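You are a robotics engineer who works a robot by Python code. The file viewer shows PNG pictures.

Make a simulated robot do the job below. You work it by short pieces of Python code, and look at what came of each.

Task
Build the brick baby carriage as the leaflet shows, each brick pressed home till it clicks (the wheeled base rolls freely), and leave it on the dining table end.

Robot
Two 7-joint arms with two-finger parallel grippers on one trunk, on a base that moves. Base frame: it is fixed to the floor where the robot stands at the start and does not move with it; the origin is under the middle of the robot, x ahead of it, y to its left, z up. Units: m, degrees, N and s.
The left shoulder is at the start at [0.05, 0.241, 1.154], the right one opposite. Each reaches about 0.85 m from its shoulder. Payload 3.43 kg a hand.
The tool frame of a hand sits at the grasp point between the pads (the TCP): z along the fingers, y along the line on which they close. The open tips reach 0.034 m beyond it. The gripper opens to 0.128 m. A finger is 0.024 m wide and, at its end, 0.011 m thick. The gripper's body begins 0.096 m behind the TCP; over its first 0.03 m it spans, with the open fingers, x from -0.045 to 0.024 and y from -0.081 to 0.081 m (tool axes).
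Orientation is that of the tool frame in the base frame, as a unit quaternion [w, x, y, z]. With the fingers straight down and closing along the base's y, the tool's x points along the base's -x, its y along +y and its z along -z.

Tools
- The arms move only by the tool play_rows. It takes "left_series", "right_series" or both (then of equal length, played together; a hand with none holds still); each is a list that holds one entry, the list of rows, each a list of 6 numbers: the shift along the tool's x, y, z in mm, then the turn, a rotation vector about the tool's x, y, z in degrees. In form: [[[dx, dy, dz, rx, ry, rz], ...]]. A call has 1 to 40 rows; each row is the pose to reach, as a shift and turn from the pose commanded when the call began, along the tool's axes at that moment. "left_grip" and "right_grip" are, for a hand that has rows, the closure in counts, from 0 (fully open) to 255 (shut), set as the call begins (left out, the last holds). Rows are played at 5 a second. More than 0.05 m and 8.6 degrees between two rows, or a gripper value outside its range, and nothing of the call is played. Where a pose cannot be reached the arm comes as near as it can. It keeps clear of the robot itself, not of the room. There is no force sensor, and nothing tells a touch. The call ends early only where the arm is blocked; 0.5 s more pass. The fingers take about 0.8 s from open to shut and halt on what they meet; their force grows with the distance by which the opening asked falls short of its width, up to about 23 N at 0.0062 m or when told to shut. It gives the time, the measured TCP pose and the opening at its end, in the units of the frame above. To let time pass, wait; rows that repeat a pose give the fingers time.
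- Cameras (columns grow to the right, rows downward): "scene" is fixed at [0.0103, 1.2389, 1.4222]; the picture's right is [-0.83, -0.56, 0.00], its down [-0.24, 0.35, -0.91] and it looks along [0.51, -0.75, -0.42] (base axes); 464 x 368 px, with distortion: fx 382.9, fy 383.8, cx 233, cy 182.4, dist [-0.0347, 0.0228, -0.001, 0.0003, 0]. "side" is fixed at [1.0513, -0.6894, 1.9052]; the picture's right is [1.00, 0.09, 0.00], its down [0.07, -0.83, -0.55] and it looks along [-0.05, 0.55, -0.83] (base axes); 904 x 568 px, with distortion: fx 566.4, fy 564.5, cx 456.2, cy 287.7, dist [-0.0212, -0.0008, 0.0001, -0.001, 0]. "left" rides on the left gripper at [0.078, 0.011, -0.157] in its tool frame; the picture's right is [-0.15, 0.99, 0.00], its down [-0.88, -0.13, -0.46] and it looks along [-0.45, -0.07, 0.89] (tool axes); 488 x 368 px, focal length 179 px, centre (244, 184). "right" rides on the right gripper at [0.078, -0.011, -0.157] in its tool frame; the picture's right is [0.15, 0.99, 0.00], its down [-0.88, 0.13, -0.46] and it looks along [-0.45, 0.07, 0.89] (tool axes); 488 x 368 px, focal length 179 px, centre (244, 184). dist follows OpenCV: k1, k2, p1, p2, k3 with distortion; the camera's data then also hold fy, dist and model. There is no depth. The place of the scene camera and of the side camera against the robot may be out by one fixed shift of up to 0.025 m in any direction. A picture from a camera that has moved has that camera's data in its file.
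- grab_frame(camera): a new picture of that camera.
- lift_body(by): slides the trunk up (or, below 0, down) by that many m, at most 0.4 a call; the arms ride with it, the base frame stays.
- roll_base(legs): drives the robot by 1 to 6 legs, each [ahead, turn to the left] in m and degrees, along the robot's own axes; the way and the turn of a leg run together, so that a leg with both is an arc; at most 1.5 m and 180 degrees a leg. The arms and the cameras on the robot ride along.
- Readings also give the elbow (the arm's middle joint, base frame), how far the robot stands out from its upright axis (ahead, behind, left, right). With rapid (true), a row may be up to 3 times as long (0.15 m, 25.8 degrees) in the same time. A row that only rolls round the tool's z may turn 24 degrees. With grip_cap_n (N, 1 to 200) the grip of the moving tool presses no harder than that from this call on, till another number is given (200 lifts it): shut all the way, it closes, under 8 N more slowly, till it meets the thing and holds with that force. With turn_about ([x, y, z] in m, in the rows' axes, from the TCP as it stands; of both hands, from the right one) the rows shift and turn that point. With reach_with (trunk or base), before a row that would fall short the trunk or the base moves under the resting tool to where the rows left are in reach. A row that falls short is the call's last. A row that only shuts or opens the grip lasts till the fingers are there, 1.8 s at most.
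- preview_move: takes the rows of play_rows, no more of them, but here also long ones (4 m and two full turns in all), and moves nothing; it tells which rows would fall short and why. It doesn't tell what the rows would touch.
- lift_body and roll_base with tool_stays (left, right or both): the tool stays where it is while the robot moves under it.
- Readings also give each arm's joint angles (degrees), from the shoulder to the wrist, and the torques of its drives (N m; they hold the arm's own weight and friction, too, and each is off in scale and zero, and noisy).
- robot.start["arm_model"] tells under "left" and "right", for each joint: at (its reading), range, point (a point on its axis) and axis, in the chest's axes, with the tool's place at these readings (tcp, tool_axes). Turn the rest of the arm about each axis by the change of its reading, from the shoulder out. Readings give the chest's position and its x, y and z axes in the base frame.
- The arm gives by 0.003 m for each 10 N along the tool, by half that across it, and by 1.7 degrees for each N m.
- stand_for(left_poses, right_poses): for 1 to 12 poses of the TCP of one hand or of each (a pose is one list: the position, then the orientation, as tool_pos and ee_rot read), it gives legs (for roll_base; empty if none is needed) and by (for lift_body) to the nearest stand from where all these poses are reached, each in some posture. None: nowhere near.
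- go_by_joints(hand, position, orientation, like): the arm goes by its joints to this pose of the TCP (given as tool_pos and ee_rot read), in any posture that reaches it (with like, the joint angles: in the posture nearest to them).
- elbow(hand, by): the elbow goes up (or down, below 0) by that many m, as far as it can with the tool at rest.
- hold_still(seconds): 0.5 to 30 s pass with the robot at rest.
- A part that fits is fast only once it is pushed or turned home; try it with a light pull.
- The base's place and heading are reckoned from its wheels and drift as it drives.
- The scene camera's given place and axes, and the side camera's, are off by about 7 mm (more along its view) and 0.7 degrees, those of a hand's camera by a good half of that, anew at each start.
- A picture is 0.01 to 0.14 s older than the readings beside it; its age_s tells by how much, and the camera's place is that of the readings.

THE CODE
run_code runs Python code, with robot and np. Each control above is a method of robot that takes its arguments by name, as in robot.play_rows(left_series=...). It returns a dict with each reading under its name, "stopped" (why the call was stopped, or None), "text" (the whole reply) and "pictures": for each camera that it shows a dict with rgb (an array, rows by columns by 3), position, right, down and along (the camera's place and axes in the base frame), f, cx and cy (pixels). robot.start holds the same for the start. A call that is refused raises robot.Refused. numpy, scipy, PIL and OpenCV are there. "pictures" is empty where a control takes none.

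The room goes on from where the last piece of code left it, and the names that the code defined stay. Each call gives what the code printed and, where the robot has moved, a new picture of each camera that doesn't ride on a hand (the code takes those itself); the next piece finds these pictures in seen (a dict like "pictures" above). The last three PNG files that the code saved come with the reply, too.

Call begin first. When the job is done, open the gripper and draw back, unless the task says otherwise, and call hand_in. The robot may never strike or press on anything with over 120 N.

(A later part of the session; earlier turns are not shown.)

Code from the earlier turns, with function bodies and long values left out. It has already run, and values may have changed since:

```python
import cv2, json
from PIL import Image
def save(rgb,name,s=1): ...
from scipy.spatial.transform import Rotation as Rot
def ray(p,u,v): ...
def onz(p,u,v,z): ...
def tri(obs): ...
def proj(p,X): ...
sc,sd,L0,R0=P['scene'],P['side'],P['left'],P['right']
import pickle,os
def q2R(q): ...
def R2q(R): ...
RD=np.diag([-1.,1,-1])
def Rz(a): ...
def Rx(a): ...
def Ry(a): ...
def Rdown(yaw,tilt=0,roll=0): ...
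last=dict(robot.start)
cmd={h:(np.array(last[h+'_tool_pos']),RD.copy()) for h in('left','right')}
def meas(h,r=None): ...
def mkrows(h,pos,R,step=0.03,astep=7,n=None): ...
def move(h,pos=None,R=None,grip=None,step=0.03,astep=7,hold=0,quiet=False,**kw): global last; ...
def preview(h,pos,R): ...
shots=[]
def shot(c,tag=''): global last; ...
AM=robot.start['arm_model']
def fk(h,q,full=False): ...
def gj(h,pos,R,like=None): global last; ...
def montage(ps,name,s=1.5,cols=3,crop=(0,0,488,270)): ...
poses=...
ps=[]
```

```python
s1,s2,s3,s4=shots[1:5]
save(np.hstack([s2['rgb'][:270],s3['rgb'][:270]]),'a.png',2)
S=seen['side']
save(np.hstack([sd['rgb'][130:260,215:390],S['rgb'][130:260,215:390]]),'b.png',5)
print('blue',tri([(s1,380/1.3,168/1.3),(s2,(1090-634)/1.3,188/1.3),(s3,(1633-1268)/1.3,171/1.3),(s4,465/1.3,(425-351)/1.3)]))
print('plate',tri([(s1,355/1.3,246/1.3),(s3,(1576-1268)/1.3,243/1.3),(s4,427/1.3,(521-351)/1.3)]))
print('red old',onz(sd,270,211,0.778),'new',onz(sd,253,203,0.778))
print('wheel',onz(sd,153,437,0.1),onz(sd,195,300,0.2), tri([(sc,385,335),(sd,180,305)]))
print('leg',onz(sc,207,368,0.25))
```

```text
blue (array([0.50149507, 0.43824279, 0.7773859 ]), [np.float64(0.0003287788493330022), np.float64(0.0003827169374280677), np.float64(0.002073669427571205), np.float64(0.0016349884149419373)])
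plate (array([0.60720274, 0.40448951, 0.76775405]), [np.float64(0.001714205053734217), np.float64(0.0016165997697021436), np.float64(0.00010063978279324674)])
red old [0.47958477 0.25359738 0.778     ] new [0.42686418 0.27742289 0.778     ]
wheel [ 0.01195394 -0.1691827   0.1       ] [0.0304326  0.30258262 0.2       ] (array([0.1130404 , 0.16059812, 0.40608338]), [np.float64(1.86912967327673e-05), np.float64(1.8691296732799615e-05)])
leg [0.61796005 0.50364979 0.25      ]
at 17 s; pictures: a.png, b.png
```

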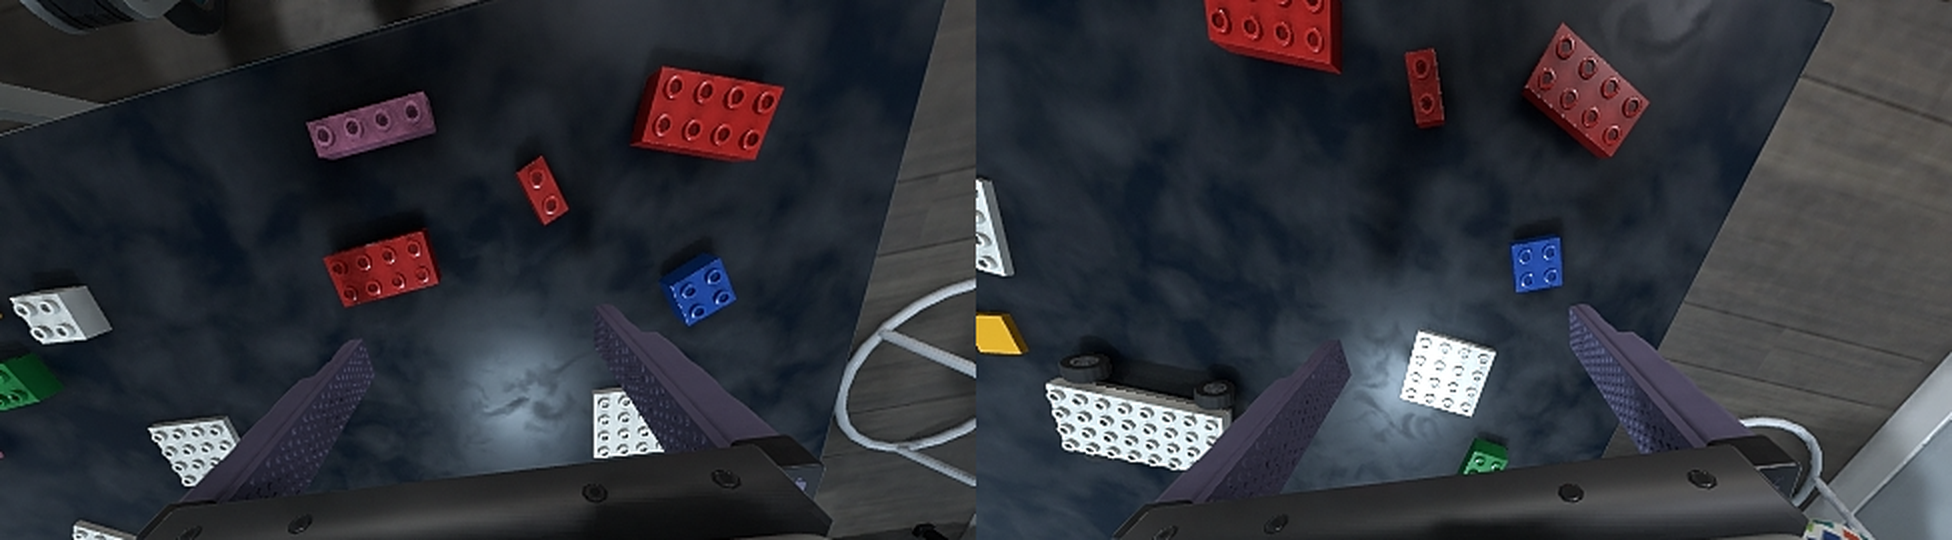

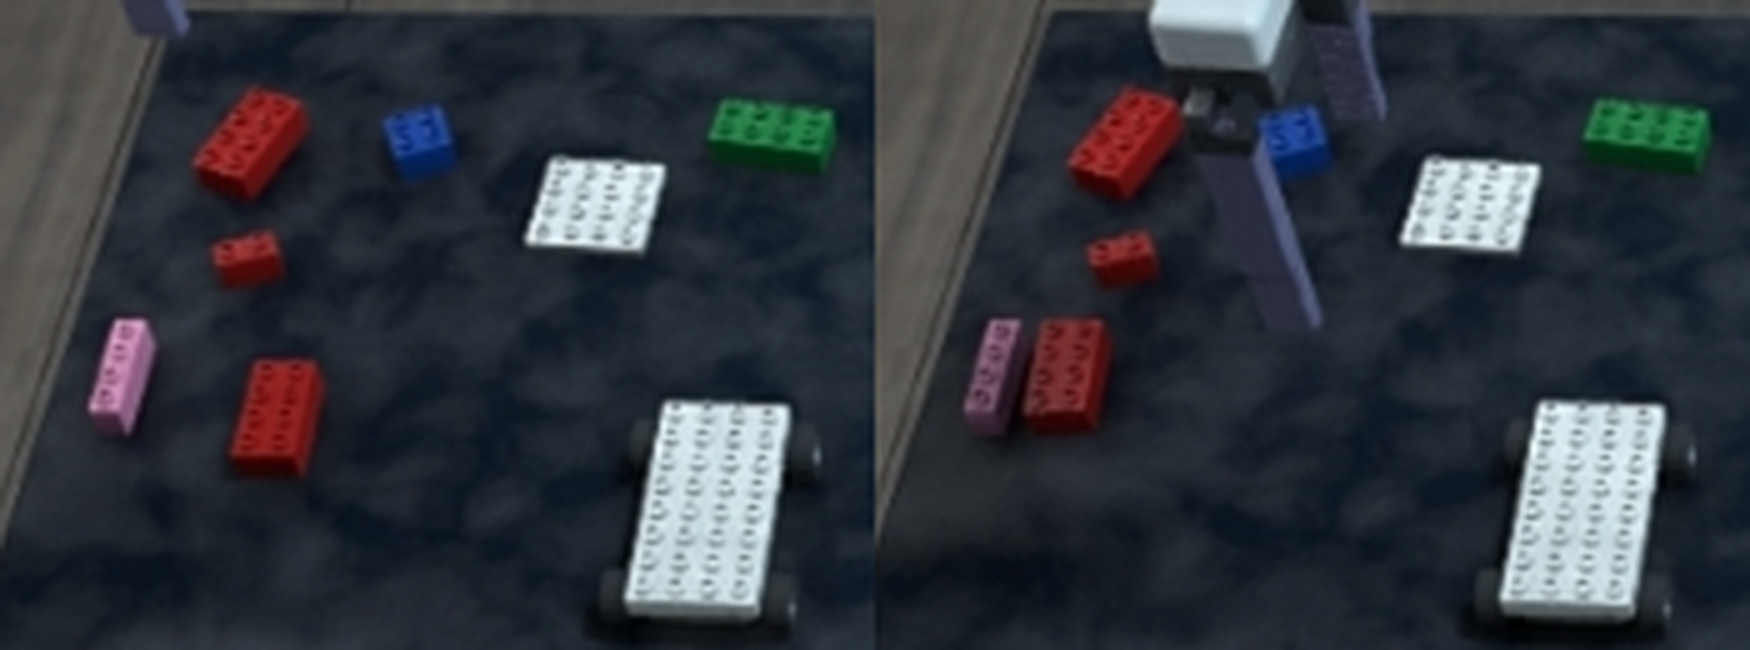

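```python
r=move('left',[0.47,0.30,1.05],RD)
r=gj('left',[0.47,0.30,1.05],RD,[100,45,-90,96,100,-97,40])
r=gj('right',[0.47,-0.28,1.05],RD,[100,45,-90,96,100,-97,40])
```

```text
left at [0.4701 0.3019 1.0502] err [0.1 1.9 0.2] [-0.11  0.    0.  ] gap 0.1277 stop None
time_s: 24.1
left_tool_pos: [0.4695, 0.2991, 1.0502]
left_ee_rot: [0.001, 0.002, 1.0, -0.001]
left_finger_gap: 0.1277
left_joint angles: [109.3, 54.3, -93.5, 95.0, 102.5, -100.9, 41.4]
left_joint torques: [13.19, -2.12, 6.0, -1.22, -0.03, 0.07, -0.12]
left_elbow: [0.2357, 0.4816, 1.2228]
right_tool_pos: [0.4135, -0.1525, 1.0349]
right_ee_rot: [0.0, -0.001, 1.0, 0.0]
right_finger_gap: 0.128
right_joint angles: [92.1, 37.8, -71.6, 108.2, -82.0, 108.1, -108.1]
right_joint torques: [17.78, 0.98, 5.48, -0.56, -0.14, 0.01, 0.03]
right_elbow: [0.3093, -0.4157, 1.1758]
trunk travel left (down, up): [-0.33, 0.071]
robot x, y, heading: [0.0039, 0.0026, 0.1]
stands out: [0.517, 0.28, 0.545, 0.482]
chest position: [0.0003, 0.0004, 1.1597]
chest axes: [[1.0, 0.0, -0.0001], [0.0, 1.0, 0.0], [0.0001, 0.0, 1.0]]
time_s: 30.1
left_tool_pos: [0.4696, 0.299, 1.0502]
left_ee_rot: [0.002, 0.002, 1.0, -0.001]
left_finger_gap: 0.1277
left_joint angles: [109.5, 54.1, -93.0, 94.7, 102.6, -101.5, 41.3]
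left_joint torques: [13.37, -2.11, 5.75, -1.03, -0.01, 0.01, -0.07]
left_elbow: [0.235, 0.4828, 1.2182]
right_tool_pos: [0.4707, -0.2806, 1.0502]
right_ee_rot: [0.0, -0.001, 1.0, 0.001]
right_finger_gap: 0.128
right_joint angles: [103.8, 51.6, -85.1, 95.0, 100.2, -104.7, 45.1]
right_joint torques: [18.64, -1.44, 5.7, -0.99, -0.02, -0.09, -0.03]
right_elbow: [0.2502, -0.4696, 1.2068]
trunk travel left (down, up): [-0.33, 0.071]
robot x, y, heading: [0.0039, 0.0026, 0.1]
stands out: [0.518, 0.28, 0.544, 0.536]
chest position: [-0.0001, -0.0008, 1.1556]
chest axes: [[1.0, 0.0, 0.0], [0.0, 1.0, 0.0001], [0.0, -0.0001, 1.0]]
at 30 s; pictures: scene, side
```

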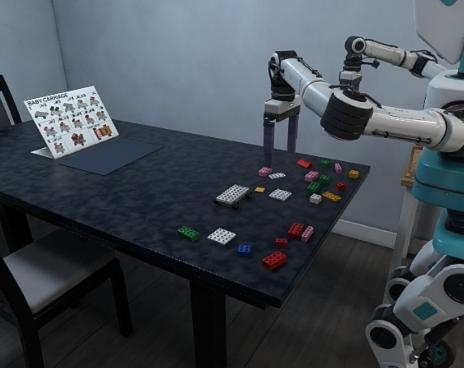

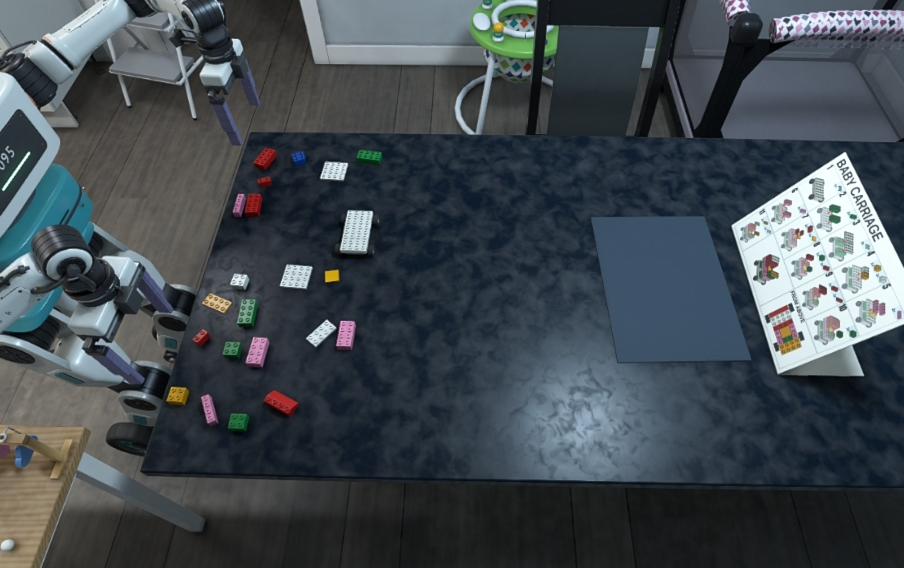

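```python
r=robot.roll_base(legs=[[0.11,0]]);last=r;print(r['text'])
for h in cmd: cmd[h]=(meas(h)[0],meas(h)[1])
r=robot.hold_still(seconds=2);last=r;print(r['text'])
```

```text
time_s: 31.6
left_tool_pos: [0.5847, 0.299, 1.0495]
left_ee_rot: [0.001, 0.005, 1.0, -0.002]
left_finger_gap: 0.1277
left_joint angles: [109.5, 54.1, -93.0, 94.6, 102.6, -101.5, 41.3]
left_joint torques: [13.77, -2.02, 6.12, -1.33, 0.04, 0.02, -0.07]
left_elbow: [0.3551, 0.4811, 1.2182]
right_tool_pos: [0.5819, -0.2829, 1.0494]
right_ee_rot: [0.0, 0.001, 1.0, 0.001]
right_finger_gap: 0.128
right_joint angles: [103.7, 51.5, -85.2, 95.0, 100.2, -104.6, 45.1]
right_joint torques: [18.7, -0.62, 5.73, -0.79, -0.06, -0.02, -0.02]
right_elbow: [0.3646, -0.4728, 1.2087]
trunk travel left (down, up): [-0.327, 0.074]
robot x, y, heading: [0.1137, 0.0019, 0.1]
stands out: [0.519, 0.28, 0.544, 0.536]
chest position: [0.1127, 0.0, 1.1554]
chest axes: [[1.0, -0.0043, -0.0003], [0.0043, 1.0, 0.0], [0.0003, 0.0, 1.0]]
time_s: 33.6
left_tool_pos: [0.585, 0.299, 1.0497]
left_ee_rot: [0.002, 0.005, 1.0, -0.002]
left_finger_gap: 0.1277
left_joint angles: [109.5, 54.1, -93.0, 94.6, 102.6, -101.5, 41.3]
left_joint torques: [13.67, -2.08, 6.07, -1.17, 0.0, 0.01, -0.09]
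left_elbow: [0.3527, 0.4816, 1.2236]
right_tool_pos: [0.5822, -0.2829, 1.0496]
right_ee_rot: [0.0, 0.001, 1.0, 0.001]
right_finger_gap: 0.128
right_joint angles: [103.7, 51.5, -85.2, 95.0, 100.2, -104.6, 45.1]
right_joint torques: [18.46, -1.0, 5.68, -0.74, -0.12, -0.03, 0.02]
right_elbow: [0.3646, -0.4728, 1.2087]
trunk travel left (down, up): [-0.327, 0.074]
robot x, y, heading: [0.1142, 0.0019, 0.1]
stands out: [0.518, 0.28, 0.544, 0.536]
chest position: [0.1129, 0.0001, 1.1555]
chest axes: [[1.0, -0.0043, 0.0], [0.0043, 1.0, 0.0], [0.0, 0.0, 1.0]]
at 34 s; pictures: scene, side
```

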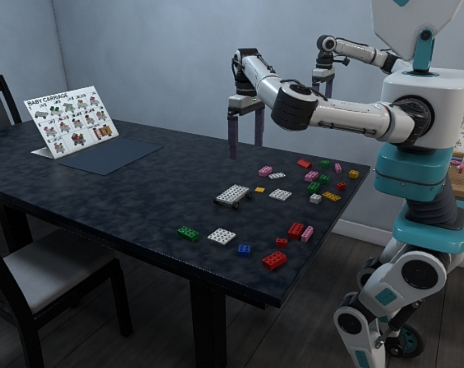

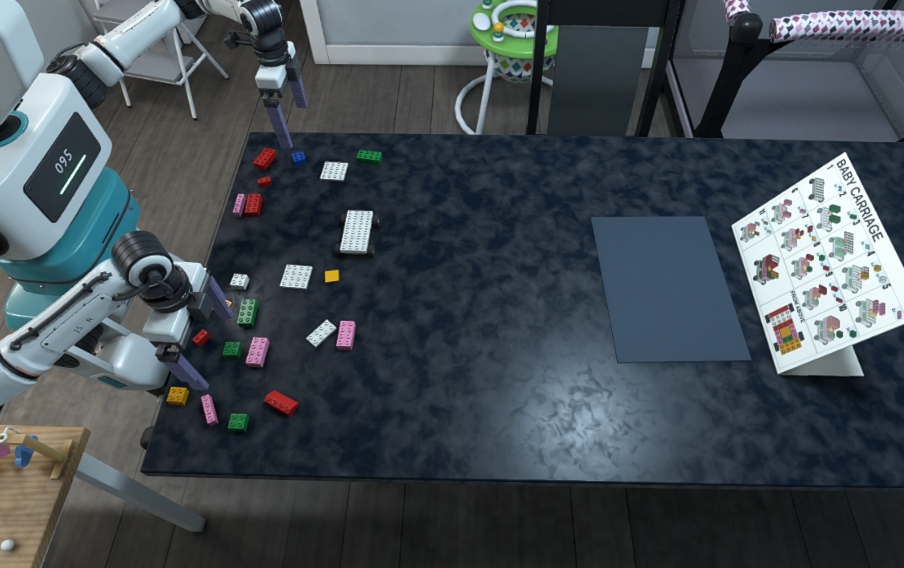

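```python
import shutil,sys
print(shutil.which('gcc'),shutil.which('cc'),os.cpu_count(),sys.version)
try:
    import numba;print('numba')
except Exception as e: print(e)
_=gj('left',[0.58,0.30,1.0],RD,last['left_joint angles']);_=gj('right',[0.55,-0.30,1.0],RD,last['right_joint angles'])
def tour(h,poses,tag='cal'):
    ps=[]
    for pos,yaw,*tl in poses:
        R=Rdown(yaw,*tl)
        t=preview(h,pos,R)
        if 'short' in t: print(pos,yaw,t); continue
        r=move(h,pos,R,hold=3)
        p=shot(h,tag);ps.append(p)
        print('   ',p['id'],p['q'],(p['tR'].T@(p['position']-p['tp'])*1000).round(1),p['chest'])
    return ps
poses=[([0.52,0.36,0.90],0),([0.50,0.30,0.85],0),([0.62,0.42,0.85],0),([0.68,0.40,0.86],-30),([0.68,0.20,0.87],-30),([0.68,0.2,0.86],0),([0.62,0.12,0.87],-50),([0.57,0.15,0.87],-90),([0.57,0.35,0.87],-80),([0.57,0.40,0.87],25),([0.60,0.33,0.87],70),([0.6,0.25,0.95],0),([0.55,0.33,0.9],0,20),([0.62,0.3,0.9],0,-15,15),([0.58,0.36,0.98],0)]
psL=tour('left',poses)
montage(psL,'a.png',1.0,4)
```

```text
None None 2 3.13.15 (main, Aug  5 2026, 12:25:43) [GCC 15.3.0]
No module named 'numba'
time_s: 34.5
left_tool_pos: [0.5801, 0.2998, 1.0]
left_ee_rot: [0.001, 0.0, 1.0, -0.001]
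left_finger_gap: 0.1277
left_joint angles: [103.3, 56.5, -92.6, 98.8, 98.6, -97.2, 42.9]
left_joint torques: [13.04, -2.02, 5.78, -1.05, -0.06, 0.13, -0.04]
left_elbow: [0.3483, 0.4895, 1.1957]
right_tool_pos: [0.5825, -0.2817, 1.0495]
right_ee_rot: [0.0, 0.001, 1.0, 0.001]
right_finger_gap: 0.128
right_joint angles: [104.0, 51.4, -85.0, 94.8, 100.4, -105.0, 45.0]
right_joint torques: [17.63, -0.78, 5.49, -0.7, -0.12, 0.09, 0.0]
right_elbow: [0.3658, -0.4746, 1.2057]
trunk travel left (down, up): [-0.327, 0.074]
robot x, y, heading: [0.1142, 0.0019, 0.1]
stands out: [0.518, 0.28, 0.552, 0.536]
chest position: [0.1137, 0.0011, 1.1533]
chest axes: [[1.0, -0.0043, 0.0002], [0.0043, 1.0, 0.0001], [-0.0002, -0.0001, 1.0]]
time_s: 35.5
left_tool_pos: [0.5805, 0.3, 0.9997]
left_ee_rot: [0.0, 0.0, 1.0, -0.001]
left_finger_gap: 0.1277
left_joint angles: [103.3, 56.5, -92.6, 98.8, 98.7, -97.2, 42.9]
left_joint torques: [13.55, -1.4, 6.0, -0.77, -0.04, -0.02, -0.09]
left_elbow: [0.3483, 0.4895, 1.1957]
right_tool_pos: [0.5514, -0.2993, 1.0002]
right_ee_rot: [0.001, 0.001, 1.0, 0.001]
right_finger_gap: 0.128
right_joint angles: [98.9, 59.9, -85.9, 105.6, 97.6, -100.0, 46.5]
right_joint torques: [16.45, -1.0, 5.76, -0.86, -0.01, -0.13, -0.02]
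right_elbow: [0.3326, -0.5007, 1.1818]
trunk travel left (down, up): [-0.327, 0.074]
robot x, y, heading: [0.1142, 0.0019, 0.1]
stands out: [0.513, 0.28, 0.552, 0.563]
chest position: [0.114, 0.0014, 1.1534]
chest axes: [[1.0, -0.0042, -0.0001], [0.0042, 1.0, -0.0001], [0.0001, 0.0001, 1.0]]
left at [0.5205 0.3592 0.8991] err [ 0.5 -0.8 -0.9] [-0.11  0.    0.  ] gap 0.1277 stop None
    5 [92.7, 73.4, -96.4, 112.1, 89.4, -86.1, 38.9] [  79.7   11.9 -157.6] [0.1139, 0.0013, 1.1533]
left at [0.5001 0.3004 0.8502] err [0.1 0.4 0.2] [-0.11 -0.11  0.  ] gap 0.1277 stop None
    6 [88.5, 67.6, -101.6, 118.7, 83.2, -78.8, 52.1] [  78.    11.  -155.4] [0.114, 0.0003, 1.1526]
left at [0.6177 0.4215 0.8524] err [-2.3  1.5  2.4] [-0.11  0.    0.  ] gap 0.1277 stop None
    7 [84.5, 61.1, -95.7, 80.4, 89.2, -79.1, 19.7] [  78.8   10.9 -156.1] [0.1143, 0.0002, 1.1632]
left at [0.6809 0.3997 0.8606] err [ 0.9 -0.3  0.6] [-0.14 -0.08  0.09] gap 0.1277 stop None
    8 [84.3, 47.6, -93.1, 62.0, 90.0, -81.6, -15.3] [  77.    11.2 -157.8] [0.1145, 0.0001, 1.1633]
left at [0.6799 0.1984 0.8701] err [-0.1 -1.6  0.1] [ 0.08 -0.14  0.09] gap 0.1277 stop None
    9 [85.6, 30.4, -93.5, 71.0, 88.2, -83.3, 11.1] [  77.5   13.4 -156.1] [0.1145, -0.0, 1.1632]
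left at [0.6806 0.1983 0.8588] err [ 0.6 -1.7 -1.2] [0.   0.   0.11] gap 0.1277 stop None
    10 [84.3, 30.0, -93.6, 70.2, 87.5, -82.3, 40.7] [  77.2   12.  -157.6] [0.1144, 0.0002, 1.1665]
left at [0.6205 0.1183 0.8701] err [ 0.5 -1.7  0.1] [-0.05 -0.1   0.1 ] gap 0.1277 stop None
    11 [86.9, 27.2, -95.2, 85.8, 87.7, -83.1, 9.2] [  76.9   12.3 -157.5] [0.1142, -0.0004, 1.1598]
left at [0.5697 0.1504 0.87  ] err [-0.3  0.4  0. ] [-0.16 -0.    0.16] gap 0.1277 stop None
    12 [85.5, 37.0, -95.6, 100.7, 85.1, -82.3, -25.5] [  78.6   12.8 -156.6] [0.113, 0.0009, 1.169]
left at [0.5715 0.3494 0.8719] err [ 1.5 -0.6  1.9] [-0.32 -0.03 -0.18] gap 0.1277 stop None
    13 [88.1, 63.8, -98.4, 99.7, 87.6, -80.0, -43.8] [  77.7   10.3 -154.6] [0.1148, 0.0004, 1.1666]
left at [0.5707 0.4009 0.8704] err [0.7 0.9 0.4] [0.06 0.25 0.18] gap 0.1277 stop None
    14 [84.2, 68.2, -93.8, 95.5, 87.0, -81.2, 53.1] [  77.8   12.4 -156.2] [0.1131, 0.0004, 1.1696]
left at [0.6002 0.3293 0.8689] err [ 0.2 -0.7 -1.1] [0.12 0.23 0.05] gap 0.1277 stop None
    15 [84.4, 57.0, -93.7, 93.2, 86.5, -82.0, 106.7] [  77.5   11.4 -155.6] [0.1142, 0.0001, 1.169]
left at [0.6016 0.2503 0.951 ] err [1.6 0.3 1. ] [ 0.   -0.11  0.  ] gap 0.1277 stop None
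    16 [94.6, 48.5, -92.5, 96.2, 93.1, -90.7, 47.8] [  76.5   12.2 -156. ] [0.1146, 0.0009, 1.166]
left at [0.55   0.3334 0.8972] err [ 0.   3.4 -2.8] [-0.09  0.28  0.13] gap 0.1277 stop None
    17 [87.9, 52.8, -95.1, 84.8, 100.2, -100.2, 32.7] [  77.4   11.8 -157.2] [0.1147, 0.001, 1.166]
left at [0.6197 0.3023 0.8998] err [-0.3  2.3 -0.2] [ 0.17 -0.2  -0.06] gap 0.1277 stop None
    18 [80.4, 66.9, -87.4, 101.8, 89.2, -64.0, 32.1] [  78.8   11.  -155.5] [0.1143, 0.0, 1.172]
left at [0.5834 0.3621 0.9809] err [3.4 2.1 0.9] [ 0.11 -0.23  0.  ] gap 0.1277 stop None
    19 [92.7, 63.4, -85.4, 96.4, 91.8, -96.7, 33.4] [  77.1   11.  -156.6] [0.1143, -0.0001, 1.172]
at 66 s; pictures: scene, side, a.png
```

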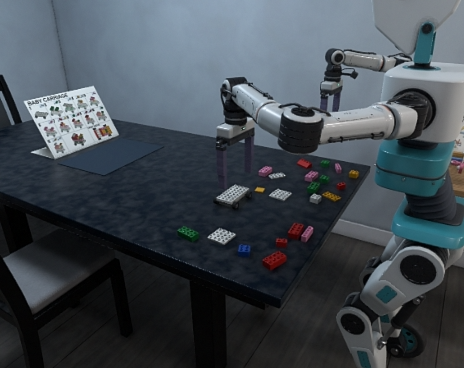

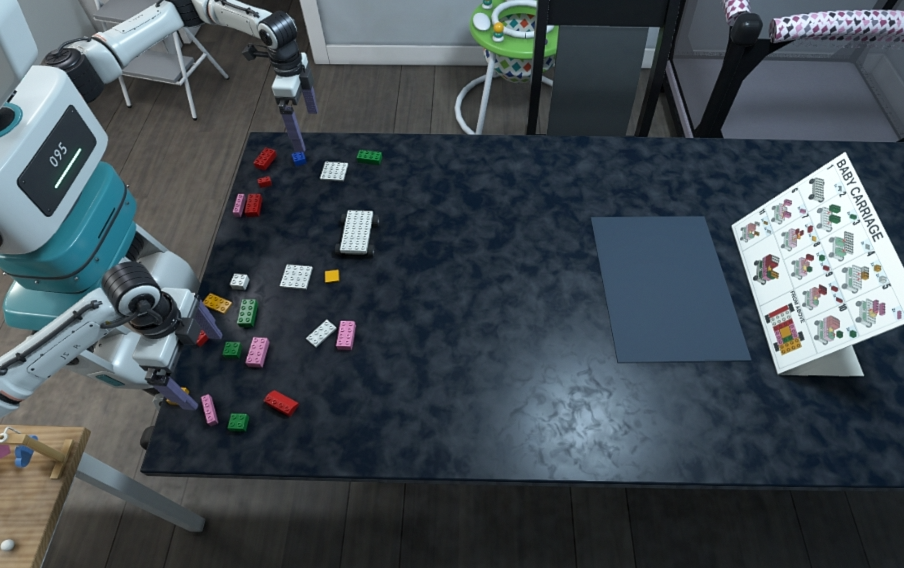

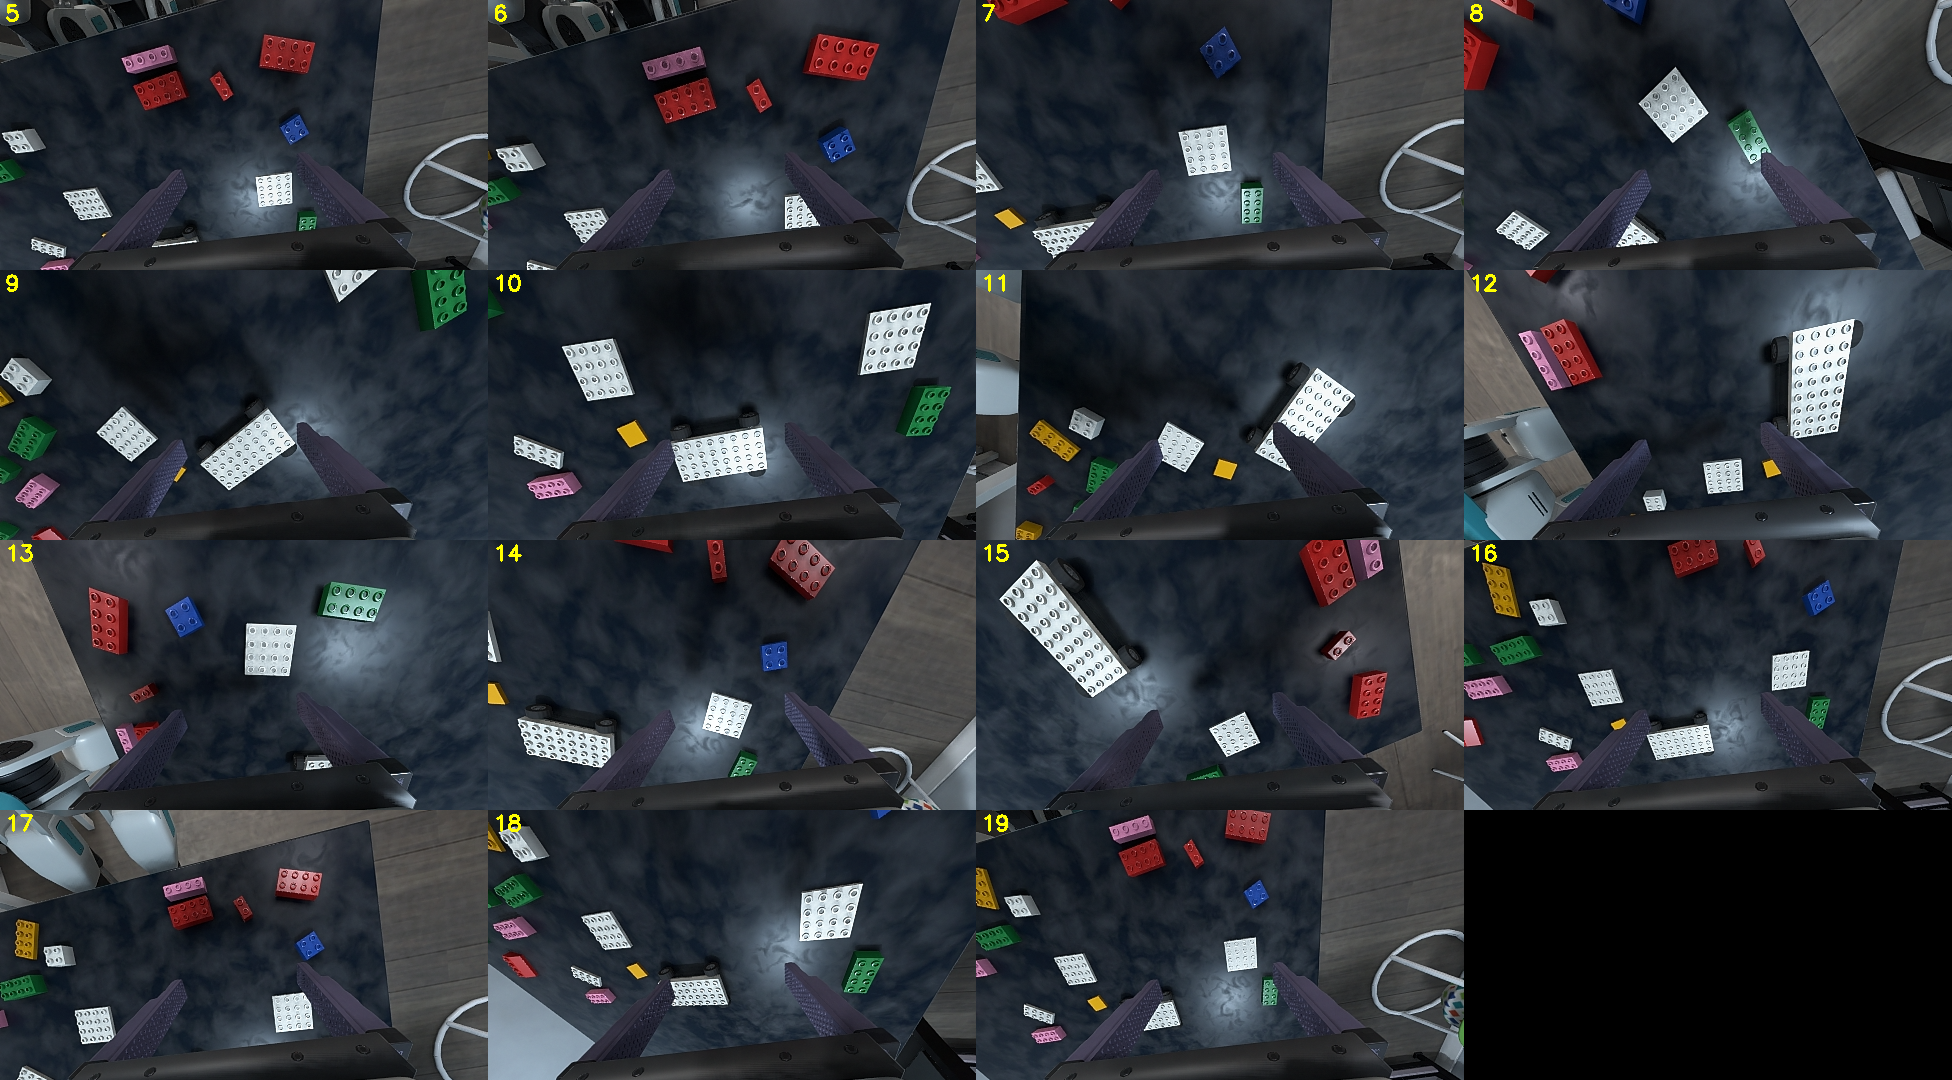

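```python
r=move('left',[0.55,0.45,1.0],RD)
poses=[([0.55,-0.25,0.90],0),([0.50,-0.20,0.85],0),([0.52,-0.05,0.85],0),([0.62,-0.02,0.86],30),([0.68,-0.1,0.86],0),([0.68,0.08,0.87],20),([0.62,0.10,0.87],70),([0.57,-0.05,0.87],90),([0.55,-0.25,0.87],80),([0.58,-0.3,0.86],0),([0.57,-0.2,0.87],-40),([0.58,-0.1,0.87],-80),([0.6,-0.05,0.95],0),([0.55,-0.13,0.9],0,20),([0.62,-0.1,0.9],0,-15,15),([0.58,-0.2,0.98],0)]
psR=tour('right',poses)
montage(psR,'a.png',1.0,4)
save(np.hstack([shots[12]['rgb'][30:190,290:420],shots[15]['rgb'][10:170,15:175]]),'b.png',6)
```

```text
left at [0.5523 0.4468 0.9985] err [ 2.3 -3.2 -1.5] [-0.23 -0.34 -0.11] gap 0.1277 stop None
right at [ 0.5493 -0.2497  0.8994] err [-0.7  0.3 -0.6] [ 0.11  0.   -0.11] gap 0.128 stop None
    20 [83.3, 54.1, -88.5, 108.5, 85.1, -87.5, 54.4] [  76.7  -11.2 -157.4] [0.1144, 0.0, 1.172]
right at [ 0.5016 -0.201   0.8521] err [ 1.6 -1.   2.1] [ 0.    0.   -0.11] gap 0.128 stop None
    21 [77.8, 50.5, -92.6, 117.4, 77.5, -82.9, 67.7] [  78.7  -11.5 -156.9] [0.1134, -0.0005, 1.1742]
right at [ 0.5194 -0.0513  0.8502] err [-0.6 -1.3  0.2] [ 0.    0.   -0.11] gap 0.128 stop None
    22 [78.6, 22.5, -92.4, 102.5, 78.3, -85.7, 80.6] [  76.6  -11.  -155.7] [0.1145, -0.0001, 1.1712]
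right at [ 0.6219 -0.0184  0.8608] err [1.9 1.6 0.8] [-0.06  0.22  0.27] gap 0.128 stop None
    23 [81.6, 10.0, -91.6, 72.7, 83.2, -84.8, 32.8] [  77.9  -12.3 -156.6] [0.1146, -0.0001, 1.1715]
right at [ 0.6829 -0.0989  0.8597] err [ 2.9  1.1 -0.3] [ 0.    0.34 -0.11] gap 0.128 stop None
    24 [80.9, 14.8, -88.6, 61.4, 82.9, -85.2, 46.6] [  78.7  -10.5 -157. ] [0.1145, -0.0003, 1.1715]
[0.68, 0.08, 0.87] 20 right hand would fall short: row 4 (row 4: the arm would meet the robot's body; short by 0.019 m and 2.0 degrees; no clear posture reaches the last pose from here; it does with the base 0.1 m ahead and 0.0 to the left; it does with the tool turned by [14.0, -6.0, 0.0] degrees about the base axes; with reach_with the robot looks for a place from which the rows are in reach)
right at [0.6201 0.0987 0.8712] err [ 0.1 -1.3  1.2] [ 0.1  -0.35  0.05] gap 0.128 stop None
    25 [81.9, -12.9, -90.4, 48.2, 83.1, -85.6, -8.9] [  76.5  -13.5 -155.4] [0.1141, 0.0002, 1.172]
right at [ 0.5691 -0.0485  0.8725] err [-0.9  1.5  2.5] [ 0.24 -0.08  0.08] gap 0.128 stop None
    26 [84.0, 19.7, -93.2, 92.0, 84.1, -84.8, -17.5] [  76.5  -11.3 -156.8] [0.115, 0.001, 1.1701]
right at [ 0.5482 -0.2522  0.8708] err [-1.8 -2.2  0.8] [0.25 0.06 0.02] gap 0.128 stop None
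    27 [83.6, 54.4, -94.1, 108.1, 83.7, -82.1, -26.2] [  78.7  -12.  -155.2] [0.1141, 0.0014, 1.1707]
right at [ 0.5808 -0.3     0.8598] err [ 0.8  0.  -0.2] [0.46 0.11 0.11] gap 0.128 stop None
    28 [79.9, 56.1, -90.3, 98.6, 83.3, -82.0, 42.6] [  78.8  -10.3 -157.2] [0.1141, 0.0002, 1.1722]
right at [ 0.5681 -0.2002  0.8713] err [-1.9 -0.2  1.3] [-0.04 -0.11 -0.13] gap 0.128 stop None
    29 [80.6, 44.3, -89.6, 102.6, 82.0, -85.6, 98.5] [  76.7  -10.2 -156.3] [0.1144, 0.0001, 1.1706]
right at [ 0.5807 -0.0981  0.8707] err [0.7 1.9 0.7] [-0.34  0.13 -0.1 ] gap 0.128 stop None
    30 [80.1, 26.8, -88.9, 93.5, 81.0, -87.5, 146.6] [  77.7  -10.  -156.5] [0.1142, 0.0011, 1.1732]
right at [ 0.6002 -0.0482  0.9493] err [ 0.2  1.8 -0.7] [-0.11  0.11  0.  ] gap 0.128 stop None
    31 [89.4, 17.5, -85.9, 84.7, 89.1, -94.0, 66.9] [  76.8  -11.8 -156.9] [0.1147, -0.0001, 1.168]
right at [ 0.5488 -0.1311  0.9002] err [-1.2 -1.1  0.2] [0.13 0.15 0.09] gap 0.128 stop None
    32 [81.5, 27.3, -85.5, 83.3, 99.2, -100.9, 57.0] [  76.   -11.  -157.3] [0.1147, -0.0002, 1.168]
right at [ 0.6191 -0.0987  0.9005] err [-0.9  1.3  0.5] [-0.05  0.26 -0.15] gap 0.128 stop None
    33 [87.4, 18.1, -95.7, 92.8, 69.4, -94.7, 77.1] [  77.8  -12.4 -156.5] [0.1153, 0.0015, 1.1714]
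right at [ 0.5798 -0.2     0.9806] err [-0.2  0.   0.6] [0.   0.11 0.  ] gap 0.128 stop None
    34 [90.5, 42.9, -82.6, 100.0, 91.9, -97.6, 57.0] [  77.3  -11.4 -157.1] [0.1144, -0.0003, 1.1718]
at 98 s; pictures: scene, side, a.png, b.png
```

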